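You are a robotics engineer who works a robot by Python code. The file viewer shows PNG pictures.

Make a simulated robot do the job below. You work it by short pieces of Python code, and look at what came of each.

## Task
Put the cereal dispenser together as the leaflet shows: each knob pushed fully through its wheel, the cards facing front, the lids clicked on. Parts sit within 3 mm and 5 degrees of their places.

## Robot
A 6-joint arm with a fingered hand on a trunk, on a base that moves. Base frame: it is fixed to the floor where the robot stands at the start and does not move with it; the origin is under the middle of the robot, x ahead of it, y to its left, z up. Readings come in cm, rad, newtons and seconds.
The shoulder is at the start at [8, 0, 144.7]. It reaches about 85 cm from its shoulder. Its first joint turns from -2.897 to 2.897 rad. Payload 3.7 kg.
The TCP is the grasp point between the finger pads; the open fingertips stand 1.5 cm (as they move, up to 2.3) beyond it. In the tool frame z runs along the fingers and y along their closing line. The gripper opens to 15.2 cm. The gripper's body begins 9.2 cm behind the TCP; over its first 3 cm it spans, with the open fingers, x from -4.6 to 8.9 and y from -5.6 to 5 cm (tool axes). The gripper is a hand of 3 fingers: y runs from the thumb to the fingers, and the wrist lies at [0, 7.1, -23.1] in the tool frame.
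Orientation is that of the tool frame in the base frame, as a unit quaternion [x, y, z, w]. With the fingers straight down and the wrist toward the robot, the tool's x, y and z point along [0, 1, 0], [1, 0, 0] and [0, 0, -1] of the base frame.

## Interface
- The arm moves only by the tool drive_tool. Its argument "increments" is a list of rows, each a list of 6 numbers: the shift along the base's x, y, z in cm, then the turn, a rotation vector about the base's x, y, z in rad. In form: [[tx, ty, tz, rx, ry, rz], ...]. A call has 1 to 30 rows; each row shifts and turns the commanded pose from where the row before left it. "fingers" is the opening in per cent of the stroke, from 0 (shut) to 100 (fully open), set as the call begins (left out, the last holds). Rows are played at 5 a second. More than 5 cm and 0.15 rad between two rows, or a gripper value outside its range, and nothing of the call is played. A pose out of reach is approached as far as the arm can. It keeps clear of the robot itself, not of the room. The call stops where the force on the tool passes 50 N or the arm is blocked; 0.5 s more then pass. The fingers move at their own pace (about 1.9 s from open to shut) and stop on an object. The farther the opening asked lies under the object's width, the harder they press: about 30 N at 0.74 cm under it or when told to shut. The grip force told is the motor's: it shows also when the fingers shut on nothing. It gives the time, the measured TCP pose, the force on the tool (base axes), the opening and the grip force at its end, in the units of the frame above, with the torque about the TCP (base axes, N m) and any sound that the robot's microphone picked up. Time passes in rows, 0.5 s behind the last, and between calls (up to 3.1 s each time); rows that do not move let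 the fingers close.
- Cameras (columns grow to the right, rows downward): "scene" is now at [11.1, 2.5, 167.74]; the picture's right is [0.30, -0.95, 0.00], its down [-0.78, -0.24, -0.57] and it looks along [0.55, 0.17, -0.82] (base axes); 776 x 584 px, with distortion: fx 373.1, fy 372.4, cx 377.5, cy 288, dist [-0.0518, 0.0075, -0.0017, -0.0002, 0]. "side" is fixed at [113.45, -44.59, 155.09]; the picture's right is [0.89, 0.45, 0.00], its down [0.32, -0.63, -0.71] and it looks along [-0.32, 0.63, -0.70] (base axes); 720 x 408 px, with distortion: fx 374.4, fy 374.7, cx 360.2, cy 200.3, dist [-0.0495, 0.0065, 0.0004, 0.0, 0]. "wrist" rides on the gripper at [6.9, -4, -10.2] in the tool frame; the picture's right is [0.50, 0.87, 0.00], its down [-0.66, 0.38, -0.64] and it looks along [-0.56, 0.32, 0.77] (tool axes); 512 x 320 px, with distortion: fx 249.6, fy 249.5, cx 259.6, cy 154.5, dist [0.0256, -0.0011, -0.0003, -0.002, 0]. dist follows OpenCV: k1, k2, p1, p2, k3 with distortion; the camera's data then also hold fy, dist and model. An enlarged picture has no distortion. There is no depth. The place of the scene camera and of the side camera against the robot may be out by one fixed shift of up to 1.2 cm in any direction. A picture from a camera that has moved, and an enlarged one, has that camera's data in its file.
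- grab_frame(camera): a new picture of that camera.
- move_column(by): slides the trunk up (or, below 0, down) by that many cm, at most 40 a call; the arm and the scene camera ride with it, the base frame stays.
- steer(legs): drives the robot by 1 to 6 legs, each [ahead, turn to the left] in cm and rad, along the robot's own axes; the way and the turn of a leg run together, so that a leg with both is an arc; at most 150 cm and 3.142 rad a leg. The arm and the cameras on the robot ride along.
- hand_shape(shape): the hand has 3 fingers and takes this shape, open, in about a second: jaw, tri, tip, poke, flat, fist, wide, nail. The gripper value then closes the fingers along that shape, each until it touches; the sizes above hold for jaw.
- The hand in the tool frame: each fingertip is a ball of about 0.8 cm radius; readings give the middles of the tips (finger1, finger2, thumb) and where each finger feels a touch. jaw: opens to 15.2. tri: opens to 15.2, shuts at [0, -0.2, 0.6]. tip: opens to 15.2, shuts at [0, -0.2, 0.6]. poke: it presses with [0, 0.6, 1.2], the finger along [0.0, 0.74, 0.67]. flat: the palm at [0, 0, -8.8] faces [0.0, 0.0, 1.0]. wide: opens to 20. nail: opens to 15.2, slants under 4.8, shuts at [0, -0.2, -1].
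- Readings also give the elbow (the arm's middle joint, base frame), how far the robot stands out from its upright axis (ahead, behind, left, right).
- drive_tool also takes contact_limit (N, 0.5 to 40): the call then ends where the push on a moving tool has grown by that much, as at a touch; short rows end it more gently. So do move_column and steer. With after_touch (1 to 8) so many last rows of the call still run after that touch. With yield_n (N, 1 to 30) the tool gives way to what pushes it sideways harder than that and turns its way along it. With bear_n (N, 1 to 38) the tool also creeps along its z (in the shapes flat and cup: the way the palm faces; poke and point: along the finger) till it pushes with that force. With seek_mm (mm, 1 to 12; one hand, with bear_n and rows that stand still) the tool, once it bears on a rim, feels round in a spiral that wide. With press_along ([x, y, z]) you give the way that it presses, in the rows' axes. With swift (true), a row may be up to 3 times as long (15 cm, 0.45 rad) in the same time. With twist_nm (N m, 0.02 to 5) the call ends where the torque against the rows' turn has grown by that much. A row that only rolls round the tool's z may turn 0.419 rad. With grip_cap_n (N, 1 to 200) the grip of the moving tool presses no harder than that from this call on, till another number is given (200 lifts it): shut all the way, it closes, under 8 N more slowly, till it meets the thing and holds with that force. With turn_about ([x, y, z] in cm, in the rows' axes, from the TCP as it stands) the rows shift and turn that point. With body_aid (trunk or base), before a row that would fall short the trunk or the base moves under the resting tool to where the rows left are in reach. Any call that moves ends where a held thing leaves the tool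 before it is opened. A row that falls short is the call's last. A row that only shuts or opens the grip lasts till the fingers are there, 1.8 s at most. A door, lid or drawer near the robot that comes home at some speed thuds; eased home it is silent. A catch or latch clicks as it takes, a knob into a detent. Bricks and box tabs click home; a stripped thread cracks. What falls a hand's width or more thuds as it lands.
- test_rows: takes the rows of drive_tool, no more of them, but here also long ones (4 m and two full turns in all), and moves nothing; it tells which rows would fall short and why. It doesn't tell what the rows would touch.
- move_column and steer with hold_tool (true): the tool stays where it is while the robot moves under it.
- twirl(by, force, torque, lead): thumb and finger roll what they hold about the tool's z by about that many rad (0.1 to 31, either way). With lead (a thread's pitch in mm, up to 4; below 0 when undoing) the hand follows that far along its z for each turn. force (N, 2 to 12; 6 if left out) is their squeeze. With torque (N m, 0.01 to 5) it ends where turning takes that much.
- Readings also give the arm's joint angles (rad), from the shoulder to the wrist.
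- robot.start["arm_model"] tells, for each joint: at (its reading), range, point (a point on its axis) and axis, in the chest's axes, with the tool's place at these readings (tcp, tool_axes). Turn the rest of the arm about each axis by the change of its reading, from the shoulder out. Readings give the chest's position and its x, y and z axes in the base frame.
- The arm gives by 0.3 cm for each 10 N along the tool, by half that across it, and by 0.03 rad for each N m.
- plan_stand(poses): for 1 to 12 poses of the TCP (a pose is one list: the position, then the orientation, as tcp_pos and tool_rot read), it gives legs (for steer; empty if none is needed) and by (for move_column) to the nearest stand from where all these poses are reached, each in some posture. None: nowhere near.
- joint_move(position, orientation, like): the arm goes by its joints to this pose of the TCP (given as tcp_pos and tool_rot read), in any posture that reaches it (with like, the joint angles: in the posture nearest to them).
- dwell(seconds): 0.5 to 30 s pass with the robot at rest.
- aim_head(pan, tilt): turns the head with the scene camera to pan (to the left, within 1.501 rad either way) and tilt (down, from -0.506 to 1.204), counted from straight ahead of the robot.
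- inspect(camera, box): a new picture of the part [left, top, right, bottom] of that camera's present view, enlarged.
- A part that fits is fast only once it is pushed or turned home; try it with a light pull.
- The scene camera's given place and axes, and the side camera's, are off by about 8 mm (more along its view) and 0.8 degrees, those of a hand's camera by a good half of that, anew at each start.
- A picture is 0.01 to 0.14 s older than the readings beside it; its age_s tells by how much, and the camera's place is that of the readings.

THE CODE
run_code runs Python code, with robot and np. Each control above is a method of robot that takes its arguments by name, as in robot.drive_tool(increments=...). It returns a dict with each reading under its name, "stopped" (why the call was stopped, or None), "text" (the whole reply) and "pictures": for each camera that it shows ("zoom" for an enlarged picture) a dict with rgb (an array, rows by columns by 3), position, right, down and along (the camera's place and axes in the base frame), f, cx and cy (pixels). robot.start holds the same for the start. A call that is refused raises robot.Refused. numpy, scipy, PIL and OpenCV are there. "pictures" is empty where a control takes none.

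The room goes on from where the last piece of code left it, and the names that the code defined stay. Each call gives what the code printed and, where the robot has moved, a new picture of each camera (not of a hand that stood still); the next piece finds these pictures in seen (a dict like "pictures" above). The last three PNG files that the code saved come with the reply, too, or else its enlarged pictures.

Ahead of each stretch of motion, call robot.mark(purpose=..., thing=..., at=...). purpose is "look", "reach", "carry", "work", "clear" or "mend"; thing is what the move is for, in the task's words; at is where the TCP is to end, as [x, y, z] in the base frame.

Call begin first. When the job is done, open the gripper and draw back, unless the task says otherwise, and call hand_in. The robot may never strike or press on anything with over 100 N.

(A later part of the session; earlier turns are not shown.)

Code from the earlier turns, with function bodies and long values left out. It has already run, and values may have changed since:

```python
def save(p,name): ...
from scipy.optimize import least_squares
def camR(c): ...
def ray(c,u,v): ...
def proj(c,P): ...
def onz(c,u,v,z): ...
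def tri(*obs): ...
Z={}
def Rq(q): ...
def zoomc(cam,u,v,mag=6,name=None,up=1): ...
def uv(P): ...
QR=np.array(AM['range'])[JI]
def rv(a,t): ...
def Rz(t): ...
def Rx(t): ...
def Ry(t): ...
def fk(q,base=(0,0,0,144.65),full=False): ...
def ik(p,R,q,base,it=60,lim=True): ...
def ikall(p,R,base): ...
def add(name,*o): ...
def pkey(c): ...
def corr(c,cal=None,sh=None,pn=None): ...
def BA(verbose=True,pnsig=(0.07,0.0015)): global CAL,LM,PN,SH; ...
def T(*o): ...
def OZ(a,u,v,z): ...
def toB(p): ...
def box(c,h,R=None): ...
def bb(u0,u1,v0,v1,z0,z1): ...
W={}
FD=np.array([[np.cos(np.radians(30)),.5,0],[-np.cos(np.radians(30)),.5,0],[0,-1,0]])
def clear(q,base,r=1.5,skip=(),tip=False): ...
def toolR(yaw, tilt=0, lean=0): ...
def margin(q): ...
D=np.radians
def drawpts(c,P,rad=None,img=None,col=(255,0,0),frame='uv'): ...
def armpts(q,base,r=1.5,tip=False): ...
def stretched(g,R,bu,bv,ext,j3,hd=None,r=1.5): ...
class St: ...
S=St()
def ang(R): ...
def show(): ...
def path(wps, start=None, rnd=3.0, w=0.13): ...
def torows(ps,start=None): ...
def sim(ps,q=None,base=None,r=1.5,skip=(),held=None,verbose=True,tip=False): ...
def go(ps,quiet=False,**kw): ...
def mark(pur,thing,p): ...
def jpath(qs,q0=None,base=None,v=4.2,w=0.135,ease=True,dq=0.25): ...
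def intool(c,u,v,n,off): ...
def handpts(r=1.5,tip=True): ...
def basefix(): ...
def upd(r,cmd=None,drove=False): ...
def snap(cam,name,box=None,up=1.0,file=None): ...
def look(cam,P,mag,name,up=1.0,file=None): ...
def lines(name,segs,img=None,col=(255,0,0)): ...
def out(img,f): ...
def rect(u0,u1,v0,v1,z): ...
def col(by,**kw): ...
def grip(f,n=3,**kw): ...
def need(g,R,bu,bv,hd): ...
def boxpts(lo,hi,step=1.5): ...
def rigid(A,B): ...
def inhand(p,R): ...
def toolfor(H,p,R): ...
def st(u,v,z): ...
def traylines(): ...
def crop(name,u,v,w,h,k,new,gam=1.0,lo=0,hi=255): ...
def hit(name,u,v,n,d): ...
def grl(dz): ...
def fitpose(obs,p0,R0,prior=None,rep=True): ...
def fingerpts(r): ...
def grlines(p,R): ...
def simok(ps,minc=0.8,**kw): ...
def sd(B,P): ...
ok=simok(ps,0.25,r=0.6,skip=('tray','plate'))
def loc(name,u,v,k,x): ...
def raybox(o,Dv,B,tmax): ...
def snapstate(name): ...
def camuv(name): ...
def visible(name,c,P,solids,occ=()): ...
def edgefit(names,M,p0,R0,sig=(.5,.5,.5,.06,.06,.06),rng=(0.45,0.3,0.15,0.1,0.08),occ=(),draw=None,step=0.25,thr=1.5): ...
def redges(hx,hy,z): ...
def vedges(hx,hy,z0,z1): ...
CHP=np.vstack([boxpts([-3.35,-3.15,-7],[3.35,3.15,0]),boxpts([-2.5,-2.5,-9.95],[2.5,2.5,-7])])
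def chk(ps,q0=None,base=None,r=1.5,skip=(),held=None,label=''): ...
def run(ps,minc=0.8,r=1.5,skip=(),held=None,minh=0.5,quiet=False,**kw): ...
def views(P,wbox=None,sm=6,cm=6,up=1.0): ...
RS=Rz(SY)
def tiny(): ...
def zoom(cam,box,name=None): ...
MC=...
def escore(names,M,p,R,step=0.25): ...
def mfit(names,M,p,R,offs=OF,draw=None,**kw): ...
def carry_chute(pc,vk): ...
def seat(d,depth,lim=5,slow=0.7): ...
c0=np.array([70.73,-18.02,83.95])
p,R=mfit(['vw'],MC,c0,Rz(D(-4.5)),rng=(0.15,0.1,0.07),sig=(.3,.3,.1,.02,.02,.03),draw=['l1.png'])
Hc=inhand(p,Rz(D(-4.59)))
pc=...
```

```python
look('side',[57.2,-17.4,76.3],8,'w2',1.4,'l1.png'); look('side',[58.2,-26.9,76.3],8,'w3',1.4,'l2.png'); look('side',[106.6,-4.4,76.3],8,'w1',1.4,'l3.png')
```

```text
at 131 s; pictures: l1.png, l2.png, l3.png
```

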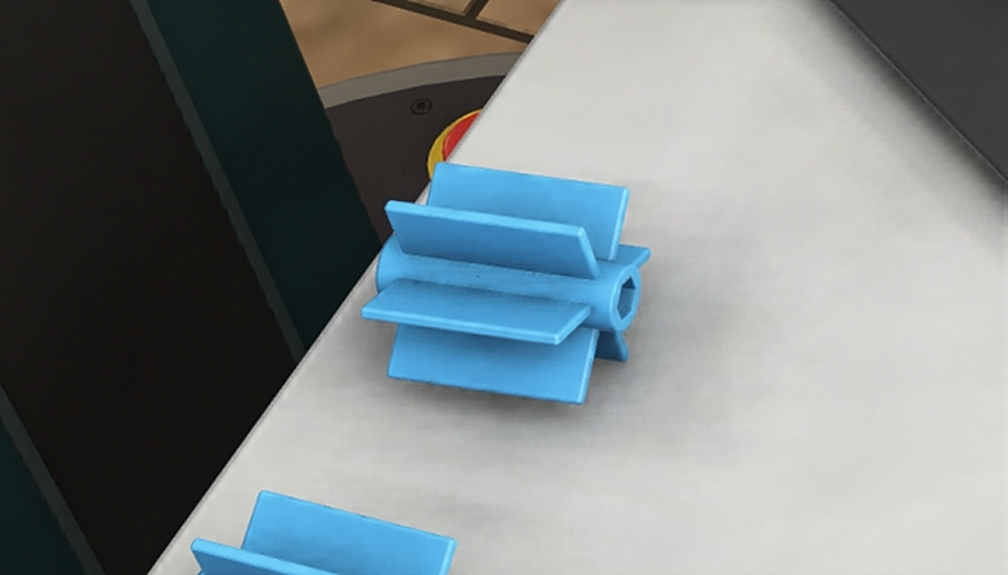

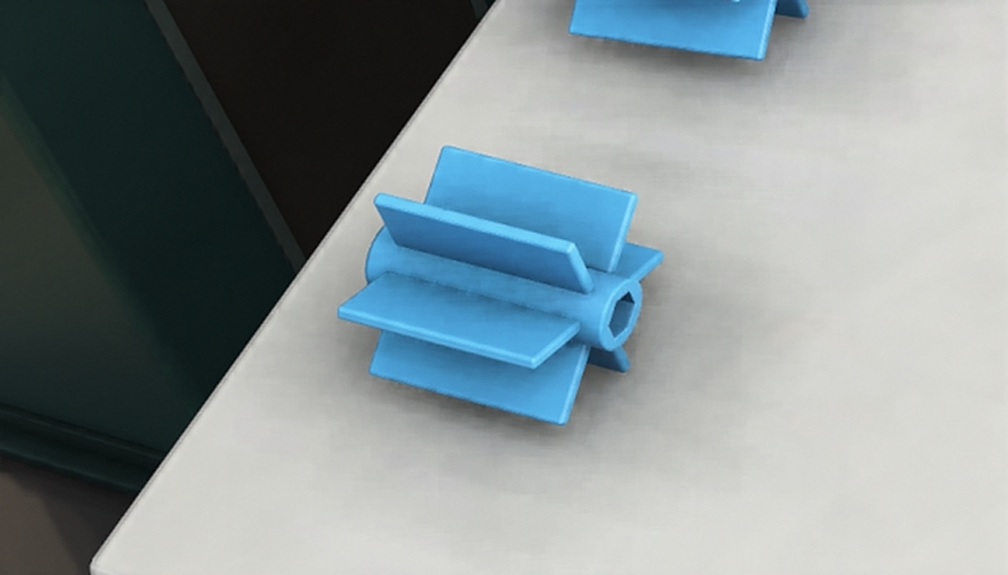

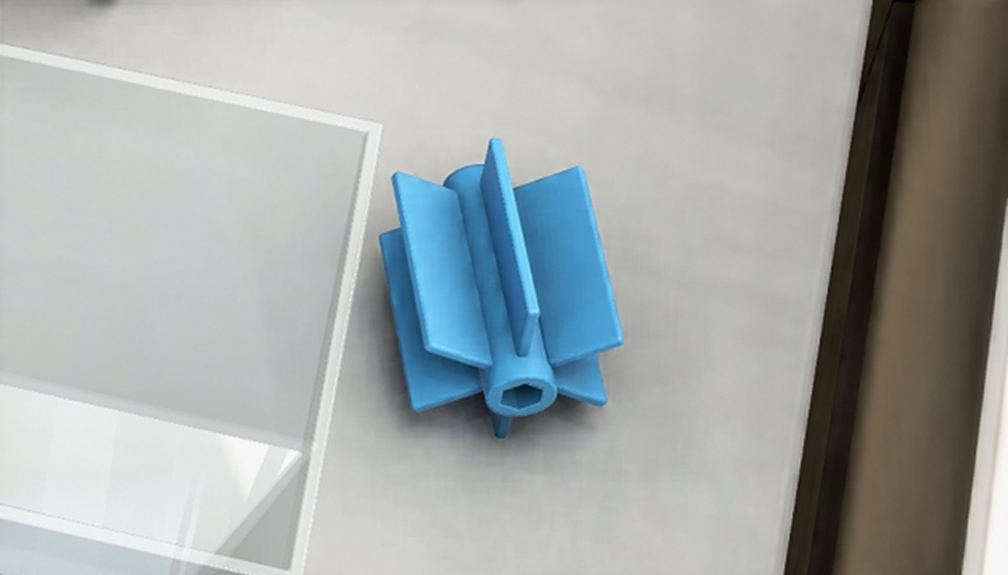

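```python
def vpt(Rw,L,ph,s): return np.array([s*L/2,-Rw*np.sin(D(ph)),Rw*np.cos(D(ph))])
# ph>0 : toward -y of wheel frame
OB={'w3':[(-30,-1,446,148),(-30,1,637,195),(30,-1,379,196),(30,1,570,243),(90,-1,339,312),(90,1,534,361),(150,-1,372,373),(150,1,565,421),(-90,1,662,256),(-150,1,627,368),(None,1,621,315)],
'w2':[(-30,-1,438,165),(-30,1,628,189),(30,-1,389,203),(30,1,580,228),(90,-1,363,313),(90,1,557,338),(150,-1,389,375),(150,1,582,401),(-90,1,650,252),(-150,1,626,357),(None,1,626,298)],
'w1':[(0,1,495,140),(0,-1,533,312),(-60,1,397,174),(-60,-1,427,346),(60,1,581,169),(60,-1,622,342),(-120,1,381,236),(-120,-1,415,409),(120,-1,605,403),(180,-1,502,436),(None,-1,521,397)]}
def f(x):
    Rw,L,Hh=x[:3]; r=[]
    for k,n in enumerate(['w3','w2','w1']):
        uu,vv,yy,ro=x[3+4*k:7+4*k]; z=74+(Rw if n=='w1' else Rw*np.cos(D(30))+0.06); Rm=Rz(yy)@Rx(ro); c=camuv(n)
        for ph,s,a_,b_ in OB[n]:
            m=np.array([s*Hh/2,0,0]) if ph is None else vpt(Rw,L,ph,s)
            r+=list(proj(c,np.array([uu,vv,z])+Rm@m)[0]-[a_,b_])
    return np.array(r)
s=least_squares(f,[2.6,4.5,5.6,58.2,-26.9,D(4),0,57.2,-17.4,D(11),0,106.6,-4.4,D(109),0],loss='soft_l1'); x=s.x
print(x[:3]); 
for k in range(3): print(x[3+4*k:5+4*k],np.degrees(x[5+4*k:7+4*k]))
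print(np.round(np.hypot(*s.fun.reshape(-1,2).T),1))
print(FD)
tiny()
```

```text
[2.51 4.7  5.78]
[ 58.1  -26.77] [  3.  -30.9]
[ 57.06 -17.32] [  9.11 -30.61]
[106.63  -4.45] [109.85  -0.37]
[0.6 1.3 0.7 3.1 1.1 1.3 0.3 2.  0.7 0.6 2.2 1.  0.7 1.2 2.1 1.3 0.6 0.7 1.1 1.6 0.2 0.8 1.7 0.1 2.  1.5 1.  1.1 1.9 0.9 1.  0.8 1. ]
[[ 0.87  0.5   0.  ]
 [-0.87  0.5   0.  ]
 [ 0.   -1.    0.  ]]
at 131 s; pictures: t.png
```

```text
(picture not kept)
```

```python
def f(x):
    Rw,L,Hh=x[:3]; r=[]
    for k,n in enumerate(['w3','w2','w1']):
        uu,vv,yy,ro=x[3+4*k:7+4*k]; z=74+Rw; Rm=Rz(yy)@Rx(ro); c=camuv(n)
        for ph,s,a_,b_ in OB[n]:
            m=np.array([s*Hh/2,0,0]) if ph is None else vpt(Rw,L,ph,s)
            r+=list(proj(c,np.array([uu,vv,z])+Rm@m)[0]-[a_,b_])
    return np.array(r)
s=least_squares(f,x,loss='soft_l1'); x=s.x
print(x[:3]); WH={}
for k,n in enumerate(['w3','w2','w1']):
    print(x[3+4*k:5+4*k],np.degrees(x[5+4*k:7+4*k])); WH[n]=(np.r_[x[3+4*k:5+4*k],76.5],Rz(x[5+4*k]))
def wheelmodel(Rw=2.5,L=4.6,t=0.22):
    E=[];So=[]
    for k in range(6):
        Rk=Rx(D(60*k))
        for s_ in(-1,1):
            E.append((Rk@[-L/2,s_*t/2,Rw],Rk@[L/2,s_*t/2,Rw]))
            E.append((Rk@[s_*L/2,0,0.9],Rk@[s_*L/2,0,Rw]))
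        So.append((Rk@[0,0,Rw/2],np.array([L/2,t/2,Rw/2]),Rk))
    So+=[(np.zeros(3),np.array([2.85,.7,.4]),Rx(D(60*k))) for k in range(3)]
    return dict(edges=E,solids=So,col=(255,0,0))
MW=wheelmodel()
print([ (n,Z[n].get('cam'),Z[n]['rgb'].shape[:2]) for n in Z])
look('scene',[57.5,-22,76.5],5,'s2',1.2,'l1.png'); look('scene',[106.6,-4.4,76.5],8,'s1',1.2,'l2.png')
```

```text
[2.5  4.69 5.76]
[ 58.26 -26.89] [  3.   -30.89]
[ 57.22 -17.47] [  9.1  -30.61]
[106.63  -4.45] [109.85  -0.35]
[('a', 'side', (411, 720)), ('b', 'side', (411, 720)), ('c', 'side', (411, 720)), ('s1', 'scene', (584, 776)), ('s2', 'scene', (584, 776)), ('d1', 'side', (411, 720)), ('d2', 'side', (411, 720)), ('d3', 'side', (411, 720)), ('d4', 'side', (411, 720)), ('h1', 'side', (411, 720)), ('h2', 'side', (411, 720)), ('w0', 'wrist', (320, 512)), ('s3', 'scene', (584, 776)), ('s4', 'scene', (584, 776)), ('w1', 'side', (575, 1008)), ('t1', 'side', (411, 720)), ('t2', 'scene', (584, 776)), ('w2', 'side', (575, 1008)), ('h3', 'side', (493, 864)), ('w3', 'side', (575, 1008)), ('s5', 'scene', (584, 776)), ('e1', 'side', (534, 936)), ('e2', 'scene', (584, 776)), ('e3', 'side', (534, 936)), ('s6', 'scene', (584, 776)), ('e4', 'side', (658, 1152)), ('g1', 'side', (575, 1008)), ('g2', 'scene', (584, 776)), ('g3', 'side', (493, 864)), ('SC', 'scene', (584, 776)), ('SD', 'side', (408, 720)), ('WR', 'wrist', (320, 512)), ('w4', 'wrist', (320, 512)), ('h4', 'side', (534, 936)), ('w5', 'wrist', (576, 922)), ('w6', 'wrist', (576, 922)), ('s7', 'scene', (584, 776)), ('s8', 'scene', (701, 931)), ('s9', 'scene', (701, 931)), ('s10', 'scene', (701, 931)), ('w7', 'wrist', (576, 922)), ('w8', 'wrist', (576, 922)), ('h5', 'side', (534, 936)), ('w9', 'wrist', (576, 922)), ('h6', 'side', (534, 936)), ('w10', 'wrist', (576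, 922)), ('s11', 'scene', (701, 931)), ('w11', 'wrist', (576, 922)), ('w12', 'wrist', (576, 922)), ('h7', 'side', (534, 936)), ('s12', 'scene', (759, 1009)), ('s13', 'scene', (759, 1009)), ('s14', 'scene', (759, 1009)), ('w13', 'wrist', (576, 922)), ('h8', 'side', (534, 936)), ('s15', 'scene', (701, 931)), ('c1', 'side', (600, 960)), ('c2', 'scene', (800, 920)), ('s16', 'scene', (701, 931)), ('c3', 'scene', (736, 966)), ('c4', 'wrist', (576, 920)), ('g4', 'side', (575, 1008)), ('g5', 'scene', (759, 1009)), ('w14', 'wrist', (576, 922)), ('w15', 'wrist', (576, 922)), ('h9', 'side', (575, 1008)), ('s17', 'scene', (759, 1009)), ('s18', 'scene', (759, 1009)), ('w16', 'wrist', (576, 922)), ('s19', 'scene', (759, 1009)), ('s20', 'scene', (759, 1009)), ('s21', 'scene', (759, 1009)), ('d5', 'side', (534, 936)), ('s22', 'scene', (701, 931)), ('vw', 'wrist', (576, 922)), ('vd', 'side', (493, 864)), ('vs', 'scene', (584, 776)), ('w17', 'wrist', (576, 922)), ('w18', 'wrist', (512, 819)), ('w19', 'wrist', (512, 819))]
at 131 s; pictures: l1.png, l2.png
```

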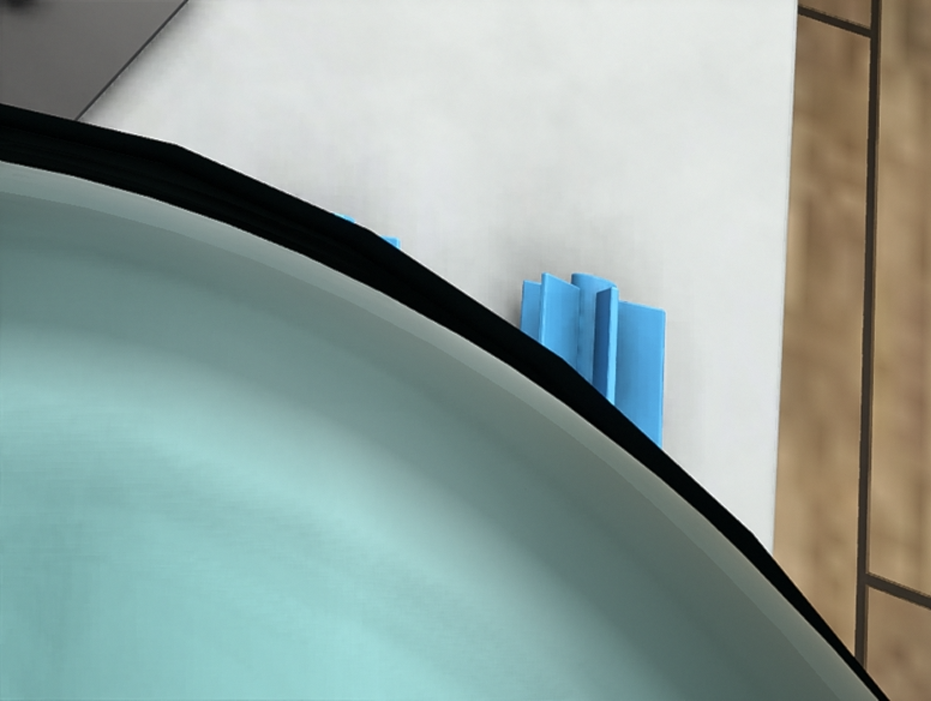

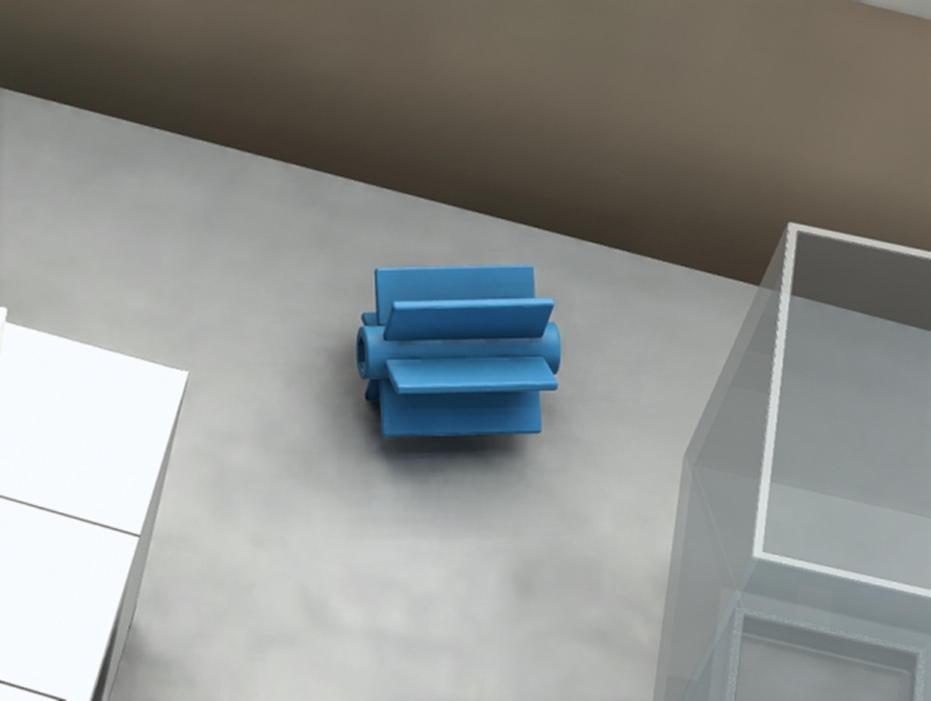

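```python
def chutewalls(dv):
    o=[]
    for s_ in(-1,1):
        o.append(box(st(s_*3.175,dv,90.5),[0.175,3.15,3.6],RS)); o.append(box(st(0,dv+s_*2.975,90.5),[3.35,0.175,3.6],RS))
        for t_ in(-1,1): o.append(box(st(s_*2.7,dv+t_*1.85,90.5),[0.3,1.0,2.5],RS))
    return o
def fingpts(r,rad=1.15):
    P=[]
    for d_,r_ in zip(FD,np.broadcast_to(r,3)):
        J=[d_*a_+[0,0,b_] for a_,b_ in fingerpts(r_)]
        for i in range(3): P+=list(np.linspace(J[i],J[i+1],8))
    return np.array(P)
for rr in(0.95,1.3,1.7):
    row=[]
    for up in(0,0.5,1,1.5,2,2.5):
        pt=st(0,-0.27,90.0+2.55+up); Rt=toolR(D(150)); Pw=pt+fingpts(rr)@Rt.T
        row.append(min(sd(B,Pw).min() for B in chutewalls(0))-1.15)
    print(rr,np.round(row,2))
W['P2']=box(st(0,0,90.5),[3.35,3.15,3.6],RS)
def wgrasp(pw,Rw_,yawoff=150,off=0.38,h=2.55):
    yw=np.arctan2(Rw_[1,0],Rw_[0,0]); return pw+Rz(yw)@[0,-off,h],toolR(yw+D(yawoff))
g,Rg=wgrasp(*WH['w2']); print(g,ang(Rg))
up=S.cp+[0,0,5.2]
ps=path([(up+[-1,-1,2.0],S.cR,3),(np.array([72,-2,98.]),toolR(D(152)),4.5),(g+[0,0,9],Rg,4.5),(g+[0,0,3.5],Rg,2.5)],start=(up,S.cR),rnd=3)
q=chk(ps,r=3); q=chk(path([(g,Rg,1)],start=ps[-1]),q,r=1.7)
g3,Rg3=wgrasp(*WH['w3']); print(ikall(g3,Rg3,S.base) if 'ikall' in globals() else '')
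tiny()
```

```text
0.95 [-0.97 -0.7  -0.44 -0.09  0.26  0.61]
1.3 [-1.16 -0.99 -0.66 -0.32  0.03  0.38]
1.7 [-1.31 -1.13 -0.9  -0.58 -0.24  0.1 ]
[ 57.28 -17.85  79.05] [159.1   0.    0. ]
 rows 16 bad [10, 11, 12, 13, 14, 15] margin -0.00 jump 0.33 clear (3.24, 'P2', 0)  q [ 0.86 -0.3   1.95  0.34 -1.04 -3.01]
 rows 5 bad [0, 1, 2, 3, 4] margin -0.00 jump 0.04 clear (6.05, 'table', 4)  q [ 0.87 -0.28  1.81  0.38 -0.92 -3.01]
[array([ 1.04, -0.1 ,  1.6 ,  0.43, -0.92,  2.43]), array([ 1.04, -0.1 ,  1.6 , -2.71,  0.92, -0.71])]
at 131 s; pictures: t.png
```

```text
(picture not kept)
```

```python
def sols(p,R,cz,r=1.5,skip=()):
    b=tuple(S.base[:3])+(cz,); o=[]
    for q in ikall(p,R,b):
        if q[4]<0 and abs(q[3])<1.9 and q[2]>0.4: o.append('m%.2f c%.1f j6 %.1f'%(margin(q),clear(q,b,r,skip,False)[0],q[5]))
    return o
for cz in(142,134,128,122,116):
    print('chest',cz)
    for n in('w2','w3'):
        for yo in(90,30): print('  ',n,yo,sols(*wgrasp(*WH[n],yo),cz))
    for dv in(-12.5,0,12.5):
        print('   hole',dv,[(yo,sols(st(0,dv,99.5),toolR(D(yo)),cz)) for yo in(30,90,150,210)])
    print('   w1',[(yo,tl,sols(WH['w1'][0]+[0,0,2.6],Rz(D(19.85))@toolR(D(yo-19.85),D(tl)),cz)) for yo in(79.85,139.85,199.85) for tl in(0,)])
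tiny()
```

```text
chest 142
   w2 90 ['m0.82 c5.0 j6 -2.0']
   w2 30 ['m0.21 c5.0 j6 -1.2']
   w3 90 ['m0.81 c5.0 j6 -2.2']
   w3 30 ['m0.33 c5.0 j6 -1.3']
   hole -12.5 [(30, []), (90, ['m0.05 c5.3 j6 -1.4']), (150, ['m0.50 c5.3 j6 -2.4']), (210, ['m0.15 c5.3 j6 2.8'])]
   hole 0 [(30, []), (90, []), (150, ['m0.53 c5.3 j6 -2.1']), (210, [])]
   hole 12.5 [(30, []), (90, []), (150, []), (210, ['m0.02 c5.3 j6 -3.0'])]
   w1 [(79.85, 0, []), (139.85, 0, []), (199.85, 0, [])]
chest 134
   w2 90 ['m0.50 c5.0 j6 -2.2']
   w2 30 []
   w3 90 ['m0.64 c5.0 j6 -2.4']
   w3 30 ['m0.09 c5.0 j6 -1.5']
   hole -12.5 [(30, []), (90, []), (150, ['m0.29 c5.3 j6 -2.5']), (210, ['m0.10 c5.3 j6 2.9'])]
   hole 0 [(30, []), (90, ['m0.01 c5.3 j6 -1.2']), (150, ['m0.33 c5.3 j6 -2.2']), (210, [])]
   hole 12.5 [(30, []), (90, []), (150, []), (210, [])]
   w1 [(79.85, 0, []), (139.85, 0, []), (199.85, 0, [])]
chest 128
   w2 90 ['m0.29 c5.0 j6 -2.3']
   w2 30 []
   w3 90 ['m0.48 c5.0 j6 -2.5']
   w3 30 []
   hole -12.5 [(30, []), (90, []), (150, ['m0.15 c5.3 j6 -2.6']), (210, ['m0.07 c5.3 j6 2.9'])]
   hole 0 [(30, []), (90, []), (150, ['m0.21 c5.3 j6 -2.3']), (210, [])]
   hole 12.5 [(30, []), (90, []), (150, ['m0.46 c5.3 j6 -1.9']), (210, [])]
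   w1 [(79.85, 0, []), (139.85, 0, []), (199.85, 0, [])]
chest 122
   w2 90 ['m0.11 c5.0 j6 -2.5']
   w2 30 []
   w3 90 ['m0.30 c5.0 j6 -2.6']
   w3 30 []
   hole -12.5 [(30, []), (90, []), (150, ['m0.03 c5.3 j6 -2.6']), (210, ['m0.04 c5.3 j6 3.0'])]
   hole 0 [(30, []), (90, []), (150, ['m0.11 c5.3 j6 -2.4']), (210, [])]
   hole 12.5 [(30, []), (90, []), (150, ['m0.36 c5.3 j6 -2.0']), (210, [])]
   w1 [(79.85, 0, []), (139.85, 0, []), (199.85, 0, [])]
chest 116
   w2 90 []
   w2 30 []
   w3 90 ['m0.07 c5.0 j6 -2.7']
   w3 30 []
   hole -12.5 [(30, []), (90, []), (150, []), (210, [])]
   hole 0 [(30, []), (90, []), (150, ['m0.03 c5.3 j6 -2.5']), (210, [])]
   hole 12.5 [(30, []), (90, []), (150, ['m0.32 c5.3 j6 -2.0']), (210, [])]
   w1 [(79.85, 0, []), (139.85, 0, []), (199.85, 0, [])]
at 131 s; pictures: t.png
```

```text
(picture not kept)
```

```python
def wH(yo,tl,off=0.3,h=2.05):
    # tool pose in wheel frame; contact point h above axis
    R=toolR(D(yo),D(tl)); sgn={90:1,150:-1,30:-1,210:1,270:-1,330:1}[yo]
    return np.array([0,sgn*off,h])-0.6*R[:,2],R
def wtool(pw,Rw_,yo,tl,**k):
    p,R=wH(yo,tl,**k); return pw+Rw_@p,Rw_@R
for cz in(142,134,128):
  for tl in(8,14):
    print('chest',cz,'tilt',tl)
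    for n in('w2','w3'): print('  ',n,sols(*wtool(*WH[n],90,tl),cz),end='')
    print([ (dv,sols(*wtool(st(0,dv,97),RS,90,tl),cz)) for dv in(-12.5,0,12.5)])
pw,Rw_=WH['w1']
for cz in(124,118,112,106,102):
    print(cz)
    for flip in(0,180):
        for yo in(30,90,150,210,270,330):
            for tl in(-12,0,12):
                p,R=wtool(pw,Rw_@Rz(D(flip)),yo,tl); o=sols(p,R,cz)
                if o: print('   flip',flip,yo,tl,ang(R),o)
tiny()
```

```text
chest 142 tilt 8
   w2 ['m0.76 c4.7 j6 -2.0']   w3 ['m0.77 c4.7 j6 -2.2'][(-12.5, ['m0.05 c5.1 j6 -1.4']), (0, ['m0.16 c5.1 j6 -1.0']), (12.5, [])]
chest 142 tilt 14
   w2 ['m0.74 c4.3 j6 -2.1']   w3 ['m0.70 c4.3 j6 -2.3'][(-12.5, ['m0.08 c4.8 j6 -1.3']), (0, ['m0.11 c4.8 j6 -1.0']), (12.5, [])]
chest 134 tilt 8
   w2 ['m0.44 c4.7 j6 -2.2']   w3 ['m0.60 c4.7 j6 -2.4'][(-12.5, []), (0, []), (12.5, [])]
chest 134 tilt 14
   w2 ['m0.42 c4.3 j6 -2.2']   w3 ['m0.58 c4.3 j6 -2.4'][(-12.5, []), (0, []), (12.5, [])]
chest 128 tilt 8
   w2 ['m0.23 c4.7 j6 -2.3']   w3 ['m0.40 c4.7 j6 -2.4'][(-12.5, []), (0, []), (12.5, [])]
chest 128 tilt 14
   w2 ['m0.21 c4.3 j6 -2.3']   w3 ['m0.38 c4.3 j6 -2.5'][(-12.5, []), (0, []), (12.5, [])]
124
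118
112
   flip 0 90 -12 [199.45   4.05 -11.31] ['m0.31 c2.2 j6 2.7']
   flip 180 270 12 [199.45   4.05 -11.31] ['m0.31 c2.2 j6 2.7']
106
   flip 0 90 -12 [199.45   4.05 -11.31] ['m0.29 c2.2 j6 2.7']
   flip 180 270 12 [199.45   4.05 -11.31] ['m0.29 c2.2 j6 2.7']
102
   flip 0 90 -12 [199.45   4.05 -11.31] ['m0.29 c2.2 j6 2.7']
   flip 180 270 12 [199.45   4.05 -11.31] ['m0.29 c2.2 j6 2.7']
at 131 s; pictures: t.png
```

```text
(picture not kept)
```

```python
def sol1(p,R,cz,seeds,r=1.5,skip=(),b3=None):
    b=tuple(S.base[:3] if b3 is None else b3)+(cz,); best=None
    az=np.arctan2(p[1]-b[1],p[0]-b[0])-b[2]
    for s_ in seeds:
        q,ok=ik(p,R,[-az,0.7,1.0]+list(s_),b,40)
        if ok and q[2]>0.45 and (best is None or margin(q)>best[0]): best=(round(margin(q),2),clear(q,b,r,skip,False)[0],np.round(q,2))
    return best
NEG=[(-.5,-1.2,-2.4),(0,-1.2,-1.2)]; POS=[(.5,-1.2,2.4),(0,-1.2,1.2)]
pw,Rw_=WH['w1']
for yo,Rf in((30,Rw_),(330,Rw_),(90,Rw_)):
  for ti in(-12,0,12):
    for ro in(0,8,15,22):
        p,R=wtool(pw,Rf@Rx(D(ro)*-1),yo,ti)
        if ang(R)[1]<-3 and ro>0: p,R=wtool(pw,Rf@Rx(D(ro)),yo,ti)
        o=[(cz,)+s_[:2]+(s_[2][2],s_[2][5]) for cz in(124,116,108) for s_ in [sol1(p,R,cz,NEG+POS)] if s_]
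        if o: print(yo,ti,ro,ang(R),o)
print('place')
for yo,ti in((210,-12),(210,0),(210,12),(270,0),(270,12)):
    for dv in(12.5,0,-12.5):
        o=[]
        for ro in(-12,0,12):
            for cz in(146,138,130):
                s_=sol1(*wtool(st(0,dv,97),RS@Rx(D(ro)),yo,ti),cz,NEG+POS)
                if s_: o.append((ro,cz,s_[0],s_[2][5]))
        print(yo,ti,dv,[tuple(float(t) for t in k) for k in o])
tiny()
```

```text
30 -12 8 [138.13  11.46  -8.76] [(108, 0.66, -1.22, np.float64(0.69), np.float64(-2.26))]
30 -12 15 [137.22  17.98  -6.62] [(116, 0.75, -2.09, np.float64(0.78), np.float64(-2.1)), (108, 0.73, -2.09, np.float64(0.98), np.float64(-2.27))]
30 -12 22 [136.54  24.54  -4.48] [(124, 0.59, -2.61, np.float64(0.63), np.float64(-1.74)), (116, 0.93, -2.61, np.float64(0.99), np.float64(-2.08)), (108, 0.76, -2.61, np.float64(1.17), np.float64(-2.25))]
30 0 8 [140.03   7.52   2.73] [(108, 0.5, -1.84, np.float64(0.53), np.float64(-2.32))]
30 0 15 [140.5   14.09   5.2 ] [(116, 0.69, -3.31, np.float64(0.72), np.float64(-2.24)), (108, 0.65, -3.31, np.float64(0.91), np.float64(-2.35))]
30 0 22 [141.28  20.63   7.81] [(124, 0.58, -4.33, np.float64(0.62), np.float64(-2.04)), (116, 0.75, -4.33, np.float64(0.97), np.float64(-2.25)), (108, 0.66, -4.33, np.float64(1.12), np.float64(-2.34))]
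30 12 15 [142.85   9.64  16.59] [(108, 0.58, -2.22, np.float64(0.72), np.float64(-2.42))]
30 12 22 [144.93  15.9   19.43] [(116, 0.6, -3.39, np.float64(0.81), np.float64(-2.4)), (108, 0.58, -3.39, np.float64(0.99), np.float64(-2.42))]
330 -12 22 [76.54 24.54 -4.48] [(108, 0.4, 0.92, np.float64(0.61), np.float64(-1.19))]
330 0 22 [81.28 20.63  7.81] [(108, 0.46, -0.08, np.float64(0.5), np.float64(-1.3))]
90 -12 0 [199.45   4.05 -11.31] [(108, 0.3, 2.2, np.float64(0.57), np.float64(2.7))]
90 -12 8 [198.13  11.46  -8.76] [(116, 0.34, 1.51, np.float64(0.79), np.float64(2.67)), (108, 0.3, 1.51, np.float64(0.96), np.float64(2.71))]
90 -12 15 [197.22  17.98  -6.62] [(124, 0.48, 1.14, np.float64(0.68), np.float64(2.53)), (116, 0.35, 1.14, np.float64(1.0), np.float64(2.65)), (108, 0.3, 1.14, np.float64(1.16), np.float64(2.7))]
90 -12 22 [196.54  24.54  -4.48] [(124, 0.55, 0.92, np.float64(0.85), np.float64(2.45)), (116, 0.39, 0.92, np.float64(1.14), np.float64(2.62)), (108, 0.31, 0.92, np.float64(1.3), np.float64(2.69))]
90 0 8 [200.03   7.52   2.73] [(116, 0.47, 0.79, np.float64(0.51), np.float64(2.54)), (108, 0.34, 0.79, np.float64(0.76), np.float64(2.66))]
90 0 15 [200.5   14.09   5.2 ] [(116, 0.46, 0.24, np.float64(0.83), np.float64(2.54)), (108, 0.34, 0.24, np.float64(1.01), np.float64(2.66))]
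90 0 22 [201.28  20.63   7.81] [(124, 0.61, -0.08, np.float64(0.65), np.float64(2.18)), (116, 0.51, -0.08, np.float64(1.0), np.float64(2.49)), (108, 0.36, -0.08, np.float64(1.17), np.float64(2.64))]
90 12 15 [202.85   9.64  16.59] [(108, 0.43, -1.89, np.float64(0.73), np.float64(2.57))]
90 12 22 [204.93  15.9   19.43] [(116, 0.68, -2.31, np.float64(0.71), np.float64(2.32)), (108, 0.45, -2.31, np.float64(0.95), np.float64(2.55))]
place
210 -12 12.5 []
210 -12 0 [(12.0, 146.0, 0.04, 2.96)]
210 -12 -12.5 [(-12.0, 146.0, 0.09, 2.91), (-12.0, 138.0, 0.09, 2.91), (-12.0, 130.0, 0.09, 2.92), (0.0, 146.0, 0.16, 2.85), (0.0, 138.0, 0.09, 2.91), (0.0, 130.0, 0.04, 2.96), (12.0, 146.0, 0.23, 2.77), (12.0, 138.0, 0.11, 2.89), (12.0, 130.0, 0.01, 3.0)]
210 0 12.5 [(-12.0, 130.0, 0.02, -2.98), (0.0, 146.0, 0.06, -2.94), (0.0, 138.0, 0.02, -2.99), (12.0, 130.0, 0.01, -3.0)]
210 0 0 []
210 0 -12.5 [(-12.0, 146.0, 0.12, 2.88), (-12.0, 138.0, 0.13, 2.87), (-12.0, 130.0, 0.14, 2.86), (0.0, 146.0, 0.17, 2.83), (0.0, 138.0, 0.12, 2.88), (0.0, 130.0, 0.07, 2.93), (12.0, 146.0, 0.24, 2.77), (12.0, 138.0, 0.12, 2.88), (12.0, 130.0, 0.02, 2.98)]
210 12 12.5 [(-12.0, 138.0, 0.07, -2.93), (0.0, 146.0, 0.15, -2.85), (0.0, 138.0, 0.05, -2.96), (12.0, 146.0, 0.08, -2.92), (12.0, 138.0, 0.05, -2.96), (12.0, 130.0, 0.03, -2.98)]
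210 12 0 []
210 12 -12.5 [(-12.0, 146.0, 0.15, 2.85), (-12.0, 138.0, 0.18, 2.83), (-12.0, 130.0, 0.19, 2.81), (0.0, 146.0, 0.2, 2.8), (0.0, 138.0, 0.15, 2.85), (0.0, 130.0, 0.12, 2.89), (12.0, 146.0, 0.27, 2.73), (12.0, 138.0, 0.15, 2.85), (12.0, 130.0, 0.05, 2.95)]
270 0 12.5 [(0.0, 138.0, 0.49, 2.03), (0.0, 130.0, 0.52, 2.19), (12.0, 138.0, 0.69, 1.99), (12.0, 130.0, 0.52, 2.17)]
270 0 0 [(-12.0, 146.0, 0.63, 1.96), (-12.0, 138.0, 0.37, 2.09), (-12.0, 130.0, 0.17, 2.18), (0.0, 146.0, 0.59, 1.89), (0.0, 138.0, 0.37, 2.06), (0.0, 130.0, 0.2, 2.19), (12.0, 146.0, 0.59, 1.78), (12.0, 138.0, 0.41, 1.99), (12.0, 130.0, 0.26, 2.17)]
270 0 -12.5 [(-12.0, 146.0, 0.36, 1.85), (-12.0, 138.0, 0.13, 1.97), (0.0, 146.0, 0.35, 1.77), (0.0, 138.0, 0.16, 1.95), (0.0, 130.0, -0.0, 2.11), (12.0, 146.0, 0.36, 1.67), (12.0, 138.0, 0.19, 1.89), (12.0, 130.0, 0.07, 2.09)]
270 12 12.5 [(-12.0, 138.0, 0.67, 2.13), (-12.0, 130.0, 0.5, 2.19), (0.0, 146.0, 0.68, 1.94), (0.0, 138.0, 0.69, 2.1), (0.0, 130.0, 0.5, 2.2), (12.0, 146.0, 0.86, 1.82), (12.0, 138.0, 0.74, 2.03), (12.0, 130.0, 0.56, 2.18)]
270 12 0 [(-12.0, 146.0, 0.62, 1.95), (-12.0, 138.0, 0.38, 2.04), (-12.0, 130.0, 0.18, 2.12), (0.0, 146.0, 0.64, 1.88), (0.0, 138.0, 0.42, 2.02), (0.0, 130.0, 0.23, 2.14), (12.0, 146.0, 0.68, 1.77), (12.0, 138.0, 0.49, 1.97), (12.0, 130.0, 0.33, 2.14)]
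270 12 -12.5 [(-12.0, 146.0, 0.41, 1.79), (-12.0, 138.0, 0.18, 1.9), (0.0, 146.0, 0.43, 1.72), (0.0, 138.0, 0.22, 1.89), (0.0, 130.0, 0.05, 2.04), (12.0, 146.0, 0.45, 1.63), (12.0, 138.0, 0.28, 1.84), (12.0, 130.0, 0.14, 2.04)]
at 131 s; pictures: t.png
```

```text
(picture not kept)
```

```python
for n in('w1','w2','w3'): W[n]=box(WH[n][0],[2.9,2.3,2.5],WH[n][1])
g,Rg=wtool(*WH['w2'],270,0,off=0.38,h=2.05); print(g,ang(Rg))
up=S.cp+[0,0,5.2]
p0=path([(up,S.cR,2.2)]); q1=chk(p0,r=5.45)
qh=sol1(g+[0,0,4],Rg,S.base[3],POS)[2]; qh,ok=ik(g+[0,0,4],Rg,qh,S.base); print(qh,ok)
qa,ok=ik(g+[0,0,11],Rg,qh,S.base); print(qa,ok)
qb,ok=ik(up+[-5,-3,3.5],toolR(D(140)),q1,S.base); print(qb,ok)
ps=jpath([qb,qa,qh],q0=q1); q=chk(ps,q1,r=3)
for p_,R_ in ps[::2]: print(p_,ang(R_),R_[:,2])
print(robot.test_rows(increments=torows((p0+ps)[:30]))['text'])
tiny()
```

```text
[ 57.28 -17.85  79.15] [279.1   0.    0. ]
 rows 3 bad [] margin 0.58 jump 0.09 clear (0.4, 'P2', 0)  q [-0.56  0.75  1.   -0.62 -1.43 -2.05]
Traceback (most recent call last):
  File "code109", line 5, in <module>
    qh=sol1(g+[0,0,4],Rg,S.base[3],POS)[2]; qh,ok=ik(g+[0,0,4],Rg,qh,S.base); print(qh,ok)
       ~~~~~~~~~~~~~~~~~~~~~~~~~~~~~~~~^^^
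TypeError: 'NoneType' object is not subscriptable
at 131 s; pictures: none, as the robot has not moved
```

```python
print(QR)
for n in('w2','w3'):
    for yo in(270,210,330):
        for cz in(142,148):
            g,Rg=wtool(*WH[n],yo,0,off=0.38,h=2.05)
            print(n,yo,cz,[np.round(q,2) for q in ikall(g,Rg,tuple(S.base[:3])+(cz,)) if q[4]<0],[np.round(q,2) for q in ikall(g+[0,0,10],Rg,tuple(S.base[:3])+(cz,)) if q[4]<0])
tiny()
```

```text
[[-2.86  2.86]
 [-1.15  2.16]
 [ 0.03  2.57]
 [-2.86  2.86]
 [-2.01  0.96]
 [-3.    3.  ]]
w2 270 142 [] []
w2 270 148 [array([ 0.88,  0.1 ,  1.13,  0.36, -1.83,  0.54])] []
w2 210 142 [array([ 1.  , -0.17,  1.66,  0.7 , -1.56,  1.45])] [array([ 1.  , -0.18,  2.05,  0.73, -1.85,  1.71])]
w2 210 148 [array([ 1.  , -0.11,  1.36,  0.71, -1.38,  1.3 ])] [array([ 1.  , -0.19,  1.83,  0.7 , -1.68,  1.55])]
w2 330 142 [] []
w2 330 148 [array([ 0.63,  0.11,  1.11, -0.16, -1.9 , -0.24])] []
w3 270 142 [array([ 1.04,  0.28,  1.12,  0.35, -2.01,  0.56])] []
w3 270 148 [array([ 1.04,  0.41,  0.64,  0.32, -1.68,  0.44])] []
w3 210 142 [array([ 1.14,  0.06,  1.41,  0.69, -1.57,  1.42])] [array([ 1.14,  0.05,  1.81,  0.73, -1.87,  1.67])]
w3 210 148 [array([ 1.14,  0.14,  1.07,  0.71, -1.37,  1.25])] [array([ 1.14,  0.05,  1.59,  0.7 , -1.7 ,  1.52])]
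w3 330 142 [] []
w3 330 148 [array([ 0.84,  0.41,  0.64, -0.22, -1.72, -0.3 ])] []
at 131 s; pictures: t.png
```

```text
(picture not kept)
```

```python
for tl in(0,6,12):
  for ro in(0,-8):
    print('tilt',tl,'roll',ro,ang(wtool(st(0,0,97),RS@Rx(D(ro)),90,tl)[1]))
    for dv in(-12.5,0):
        o=[]
        for cz in(140,142,144,146,148):
            a_=[sol1(*wtool(st(0,dv,zz),RS@Rx(D(ro)),90,tl),cz,NEG) for zz in(97.3,91.4)]
            o.append((cz,)+tuple((float(t[0]),float(t[2][2])) if t else None for t in a_))
        print('   ',dv,o)
tiny()
```

```text
tilt 0 roll 0 [89.82  0.    0.  ]
    -12.5 [(140, None, (0.15, 0.82)), (142, (0.03, 0.97), (0.22, 0.71)), (144, (0.09, 0.9), (0.31, 0.57)), (146, (0.15, 0.81), None), (148, (0.22, 0.71), None)]
    0 [(140, None, None), (142, None, None), (144, None, None), (146, None, None), (148, None, None)]
tilt 0 roll -8 [89.82 -0.03 -8.  ]
    -12.5 [(140, (0.0, 0.86), (0.19, 0.55)), (142, (0.05, 0.78), None), (144, (0.11, 0.68), None), (146, (0.19, 0.54), None), (148, None, None)]
    0 [(140, None, None), (142, None, None), (144, None, None), (146, None, None), (148, None, None)]
tilt 6 roll 0 [89.82  6.   -0.02]
    -12.5 [(140, None, (0.14, 1.02)), (142, (0.04, 1.14), (0.2, 0.94)), (144, (0.09, 1.09), (0.26, 0.85)), (146, (0.14, 1.02), (0.34, 0.73)), (148, (0.2, 0.94), (0.43, 0.57))]
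    0 [(140, (0.1, 0.6), None), (142, (0.19, 0.45), None), (144, None, None), (146, None, None), (148, None, None)]
tilt 6 roll -8 [89.82  5.97 -8.02]
    -12.5 [(140, (0.0, 1.05), (0.15, 0.84)), (142, (0.04, 0.99), (0.21, 0.73)), (144, (0.09, 0.92), (0.29, 0.59)), (146, (0.15, 0.84), None), (148, (0.21, 0.73), None)]
    0 [(140, None, None), (142, None, None), (144, None, None), (146, None, None), (148, None, None)]
tilt 12 roll 0 [89.82 12.   -0.04]
    -12.5 [(140, (0.02, 1.33), (0.16, 1.17)), (142, (0.06, 1.28), (0.21, 1.1)), (144, (0.11, 1.23), (0.27, 1.03)), (146, (0.16, 1.17), (0.33, 0.93)), (148, (0.21, 1.1), (0.4, 0.82))]
    0 [(140, (0.05, 0.85), (0.26, 0.54)), (142, (0.11, 0.77), None), (144, (0.18, 0.67), None), (146, (0.26, 0.54), None), (148, None, None)]
tilt 12 roll -8 [89.82 11.97 -8.04]
    -12.5 [(140, (0.02, 1.2), (0.15, 1.02)), (142, (0.06, 1.15), (0.2, 0.94)), (144, (0.11, 1.09), (0.26, 0.84)), (146, (0.15, 1.02), (0.33, 0.71)), (148, (0.21, 0.93), (0.43, 0.52))]
    0 [(140, (0.13, 0.46), None), (142, None, None), (144, None, None), (146, None, None), (148, None, None)]
at 131 s; pictures: t.png
```

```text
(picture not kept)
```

```python
def wH(yo,tl,off=0.3,h=2.05,ax=0.0):
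    R=toolR(D(yo),D(tl)); sgn={90:1,150:-1,30:-1,210:1,270:-1,330:1}[yo]
    return np.array([ax,sgn*off,h])-0.6*R[:,2],R
def inchute(pt,Rt,dv,rr,rad=1.0):
    Pw=pt+fingpts(rr)@Rt.T; n_=len(Pw)//3
    return [round(float(min(sd(B,Pw[i*n_:(i+1)*n_]).min() for B in chutewalls(dv))-rad),2) for i in range(3)]
for ax in(0,0.4):
  for rr in(0.95,1.35):
    print(ax,rr,[(u_,inchute(*wtool(st(0,0,90+u_),RS,90,14,ax=ax),0,rr)) for u_ in(1,1.5,2)])
g,Rg=wtool(*WH['w2'],90,14,off=0.38,ax=0.3); print(g,ang(Rg))
up=S.cp+[0,0,5.2]
p0=path([(up,S.cR,2.2)]); q1=chk(p0,r=5.45)
p1=path([(up+[-3,-3,1.2],toolR(D(146),D(2)),3),(np.array([70,-4,97.]),toolR(D(118),D(8)),4.6),(g-Rg[:,2]*9,Rg,4.6),(g-Rg[:,2]*3.5,Rg,2.5)],start=p0[-1],rnd=3)
q=chk(p1,q1,r=3); q=chk(path([(g,Rg,1)],start=p1[-1]),q,r=1.7,skip=('w2',))
print(robot.test_rows(increments=torows(p0+p1+[(g,Rg)]))['text'])
pp=path([(g+[0,0,14],Rg,4),(*wtool(st(-12,-14,97.3),RS,90,14,ax=.3),4.5),(*wtool(st(0,0,97.3),RS,90,14,ax=.3),3),(*wtool(st(0,0,91.5),RS,90,14,ax=.3),2)],start=(g,Rg)); chk(pp,q,r=1,skip=('w2','P2'))
tiny()
```

```text
0 0.95 [(1, [-0.61, 0.54, -0.23]), (1.5, [-0.33, 0.74, 0.12]), (2, [0.08, 0.93, 0.48])]
0 1.35 [(1, [-0.9, 0.29, -0.48]), (1.5, [-0.55, 0.54, -0.13]), (2, [-0.15, 0.78, 0.22])]
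0.4 0.95 [(1, [-0.38, 0.19, -0.23]), (1.5, [-0.04, 0.43, 0.12]), (2, [0.31, 0.68, 0.48])]
0.4 1.35 [(1, [-0.6, -0.08, -0.48]), (1.5, [-0.31, 0.22, -0.13]), (2, [0.09, 0.42, 0.22])]
[ 57.31 -17.07  79.13] [99.37 13.82  2.26]
 rows 3 bad [] margin 0.58 jump 0.09 clear (0.4, 'P2', 0)  q [-0.56  0.75  1.   -0.62 -1.43 -2.05]
 rows 16 bad [] margin 0.25 jump 0.25 clear (1.36, 'w2', 15)  q [ 0.69 -0.44  1.97 -0.4  -0.89 -2.16]
 rows 5 bad [] margin 0.62 jump 0.04 clear (3.22, 'w3', 4)  q [ 0.65 -0.4   1.81 -0.47 -0.8  -2.04]
would fall short: row 15, 16, 17 (row 15: the arm would meet the robot's body; short by 3.4 cm and 0.052 rad; another posture of the arm reaches the last pose; with body_aid the robot looks for a place from which the rows are in reach)
fingertips at the last pose, as now bent (base frame): [[55.0, -6.6, 77.5], [61.5, -5.1, 79.3], [60.7, -11.8, 78.6]]
 rows 21 bad [8, 9, 10, 11, 12, 13, 14, 15] margin -0.00 jump 0.25 clear (4.62, 'w3', 0)  q [-0.6   0.95  0.43 -0.68 -1.65 -0.81]
at 131 s; pictures: scene, wrist, side, t.png
```

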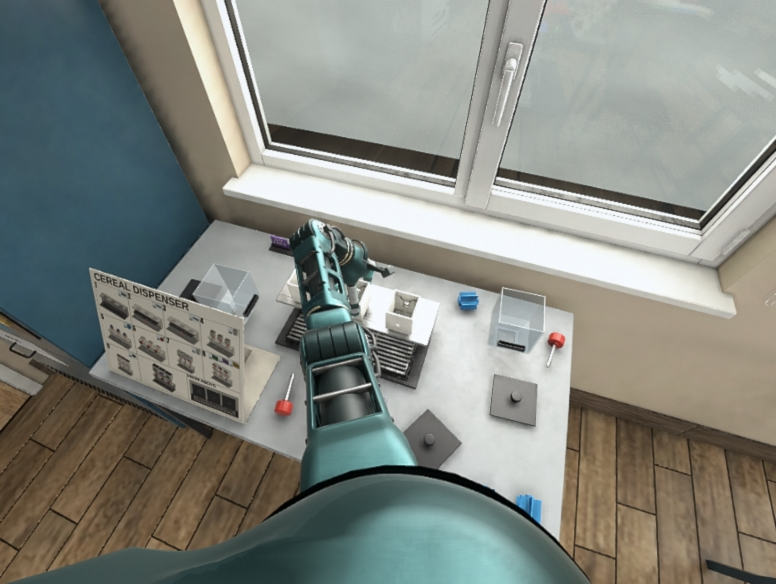

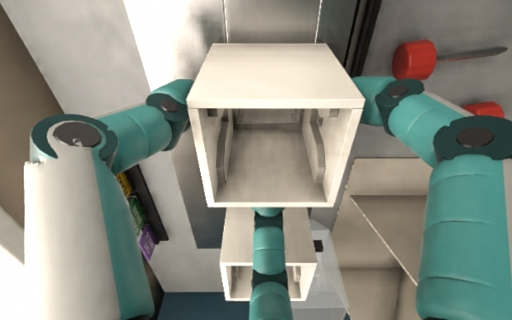

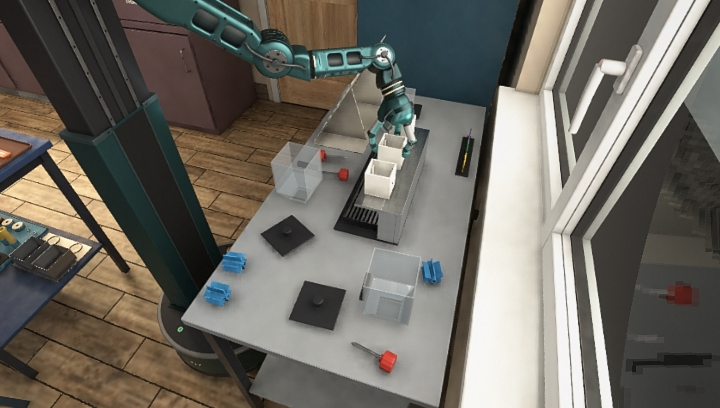

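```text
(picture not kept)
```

```python
def tr(ps):
    return robot.test_rows(increments=torows(ps))['text'].split('\n')[0][:170]
for n,tl in(('w2',0),('w2',5),('w2',9),('w3',8),('w3',12),('w3',14)):
    g,Rg=wtool(*WH[n],90,tl,off=0.38,ax=0.2)
    p1=path([(up+[-3,-3,1.2],toolR(D(146),D(2)),3),(np.array([72,-6,96.]),toolR(D(122),D(tl/2)),4.6),(g+[1.5,0,7],Rg,4.6),(g-Rg[:,2]*3,Rg,2.5)],start=p0[-1],rnd=3)
    print(n,tl); q=chk(p1+[(g,Rg)],q1,r=2,skip=(n,)); print(tr(p0+p1+[(g,Rg)]))
tiny()
```

```text
w2 0
 rows 16 bad [] margin 0.26 jump 0.22 clear (2.43, 'P2', 0)  q [ 0.45 -0.29  1.76 -0.64 -1.13 -1.97]
every row is in reach
w2 5
 rows 16 bad [] margin 0.28 jump 0.22 clear (2.44, 'P2', 0)  q [ 0.51 -0.33  1.79 -0.59 -1.02 -1.98]
every row is in reach
w2 9
 rows 16 bad [] margin 0.29 jump 0.22 clear (2.44, 'P2', 0)  q [ 0.57 -0.37  1.81 -0.54 -0.93 -2.  ]
every row is in reach
w3 8
 rows 18 bad [] margin 0.29 jump 0.21 clear (2.42, 'P2', 0)  q [ 0.85 -0.16  1.64 -0.44 -0.9  -2.22]
every row is in reach
w3 12
 rows 18 bad [] margin 0.30 jump 0.21 clear (2.42, 'P2', 0)  q [ 0.9  -0.18  1.66 -0.36 -0.82 -2.26]
every row is in reach
w3 14
 rows 18 bad [] margin 0.31 jump 0.21 clear (2.42, 'P2', 0)  q [ 0.93 -0.2   1.66 -0.32 -0.78 -2.29]
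every row is in reach
at 131 s; pictures: scene, wrist, side, t.png
```

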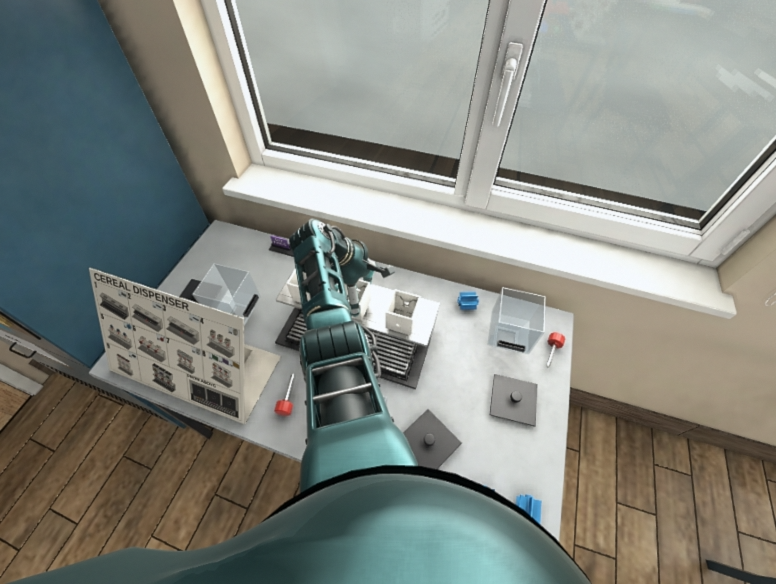

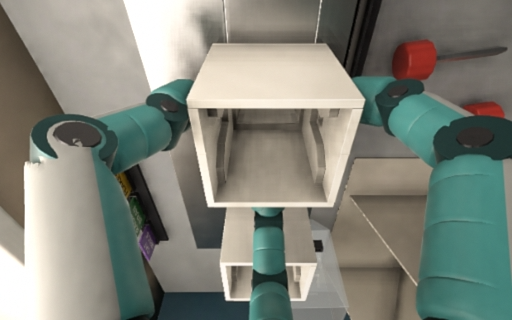

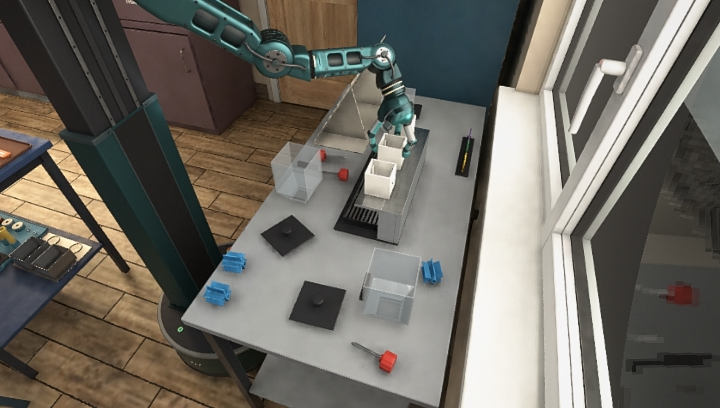

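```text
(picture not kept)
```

```python
g,Rg=wtool(*WH['w2'],90,6,off=0.38,ax=0.15)
mark('clear','chute',S.cp+[0,0,5.2]); grip(61,1); col(5.2)
p1=path([(S.cp+[-3,-3,1.0],toolR(D(146),D(2)),3),(np.array([72,-6,96.]),toolR(D(122),D(3)),4.6),(g+[1.0,0,7],Rg,4.6),(g-Rg[:,2]*3,Rg,2.5)],rnd=3)
mark('reach','wheel',g); run(p1,r=2.5,fingers=12)
views(WH['w2'][0],sm=8)
p,R=mfit(['vw'],MW,*WH['w2'],rng=(0.25,0.15,0.08),sig=(.5,.5,.1,.03,.005,.05),draw=['l1.png'])
p2,R2=edgefit(['vd'],MW,*WH['w2'],rng=(0.12,0.08),sig=(.5,.5,.02,.03,.005,.05),draw=['l2.png'])
```

```text
stop: None | p [88.18 23.2  92.47] ang [150.05  -0.07  -0.06] F [-0.38  0.77 -0.5 ] M [ 0.01 -0.01 -0.02] w 9.23 g 0.0 
   q [-0.56  0.77  0.77 -0.65 -1.26 -1.92] base [ 30.49  -2.36   0.03 141.94] cmd [88.23 23.12 92.5 ]
   mean force: [0.14, 0.07, 0.29] | fingertips: [[4.76, 2.82, 0.6], [-4.67, 2.7, 0.63], [-0.04, -5.49, 0.64]] | joints allow a turn about the tool's z of: [0.349, -0.873]
stop: None | p [88.26 23.19 97.6 ] ang [150.02  -0.04  -0.01] F [ 0.54 -0.39  0.  ] M [0.02 0.01 0.  ] w 9.22 g 0.1 
   q [-0.56  0.77  0.77 -0.65 -1.26 -1.92] base [ 30.49  -2.36   0.03 147.01] cmd [88.23 23.12 97.7 ]
   fingertips: [[4.76, 2.82, 0.6], [-4.67, 2.7, 0.63], [-0.04, -5.49, 0.64]]
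 rows 15 bad [] margin 0.43 jump 0.25 clear (1.35, 'w2', 14)  q [ 0.54 -0.33  1.71 -0.6  -0.93 -1.94]
stop: None | p [ 56.87 -17.07  82.08] ang [99.26  5.99  1.56] F [ 0.15  0.28 -0.3 ] M [-0.02  0.01 -0.02] w 1.83 g 0.0 
   q [ 0.55 -0.33  1.71 -0.59 -0.92 -1.96] base [ 30.49  -2.36   0.03 147.05] cmd [ 56.94 -17.13  82.13]
   fingertips: [[1.43, 0.93, 0.62], [-1.47, 0.88, 0.62], [0.09, -1.7, 0.61]] | joints allow a turn about the tool's z of: [1.92, -0.524]
score 5.61 edgefit [ 56.99 -17.52  76.52] rpy [-1.49  0.26  8.49] d [-0.   -0.    0.01] n [98] inl 0.76
edgefit [ 57.16 -17.5   76.5 ] rpy [-0.22 -0.03  8.96] d [-0.06 -0.03  0.  ] n [154] inl 0.57
at 137 s; pictures: scene, wrist, side, l1.png, l2.png
```

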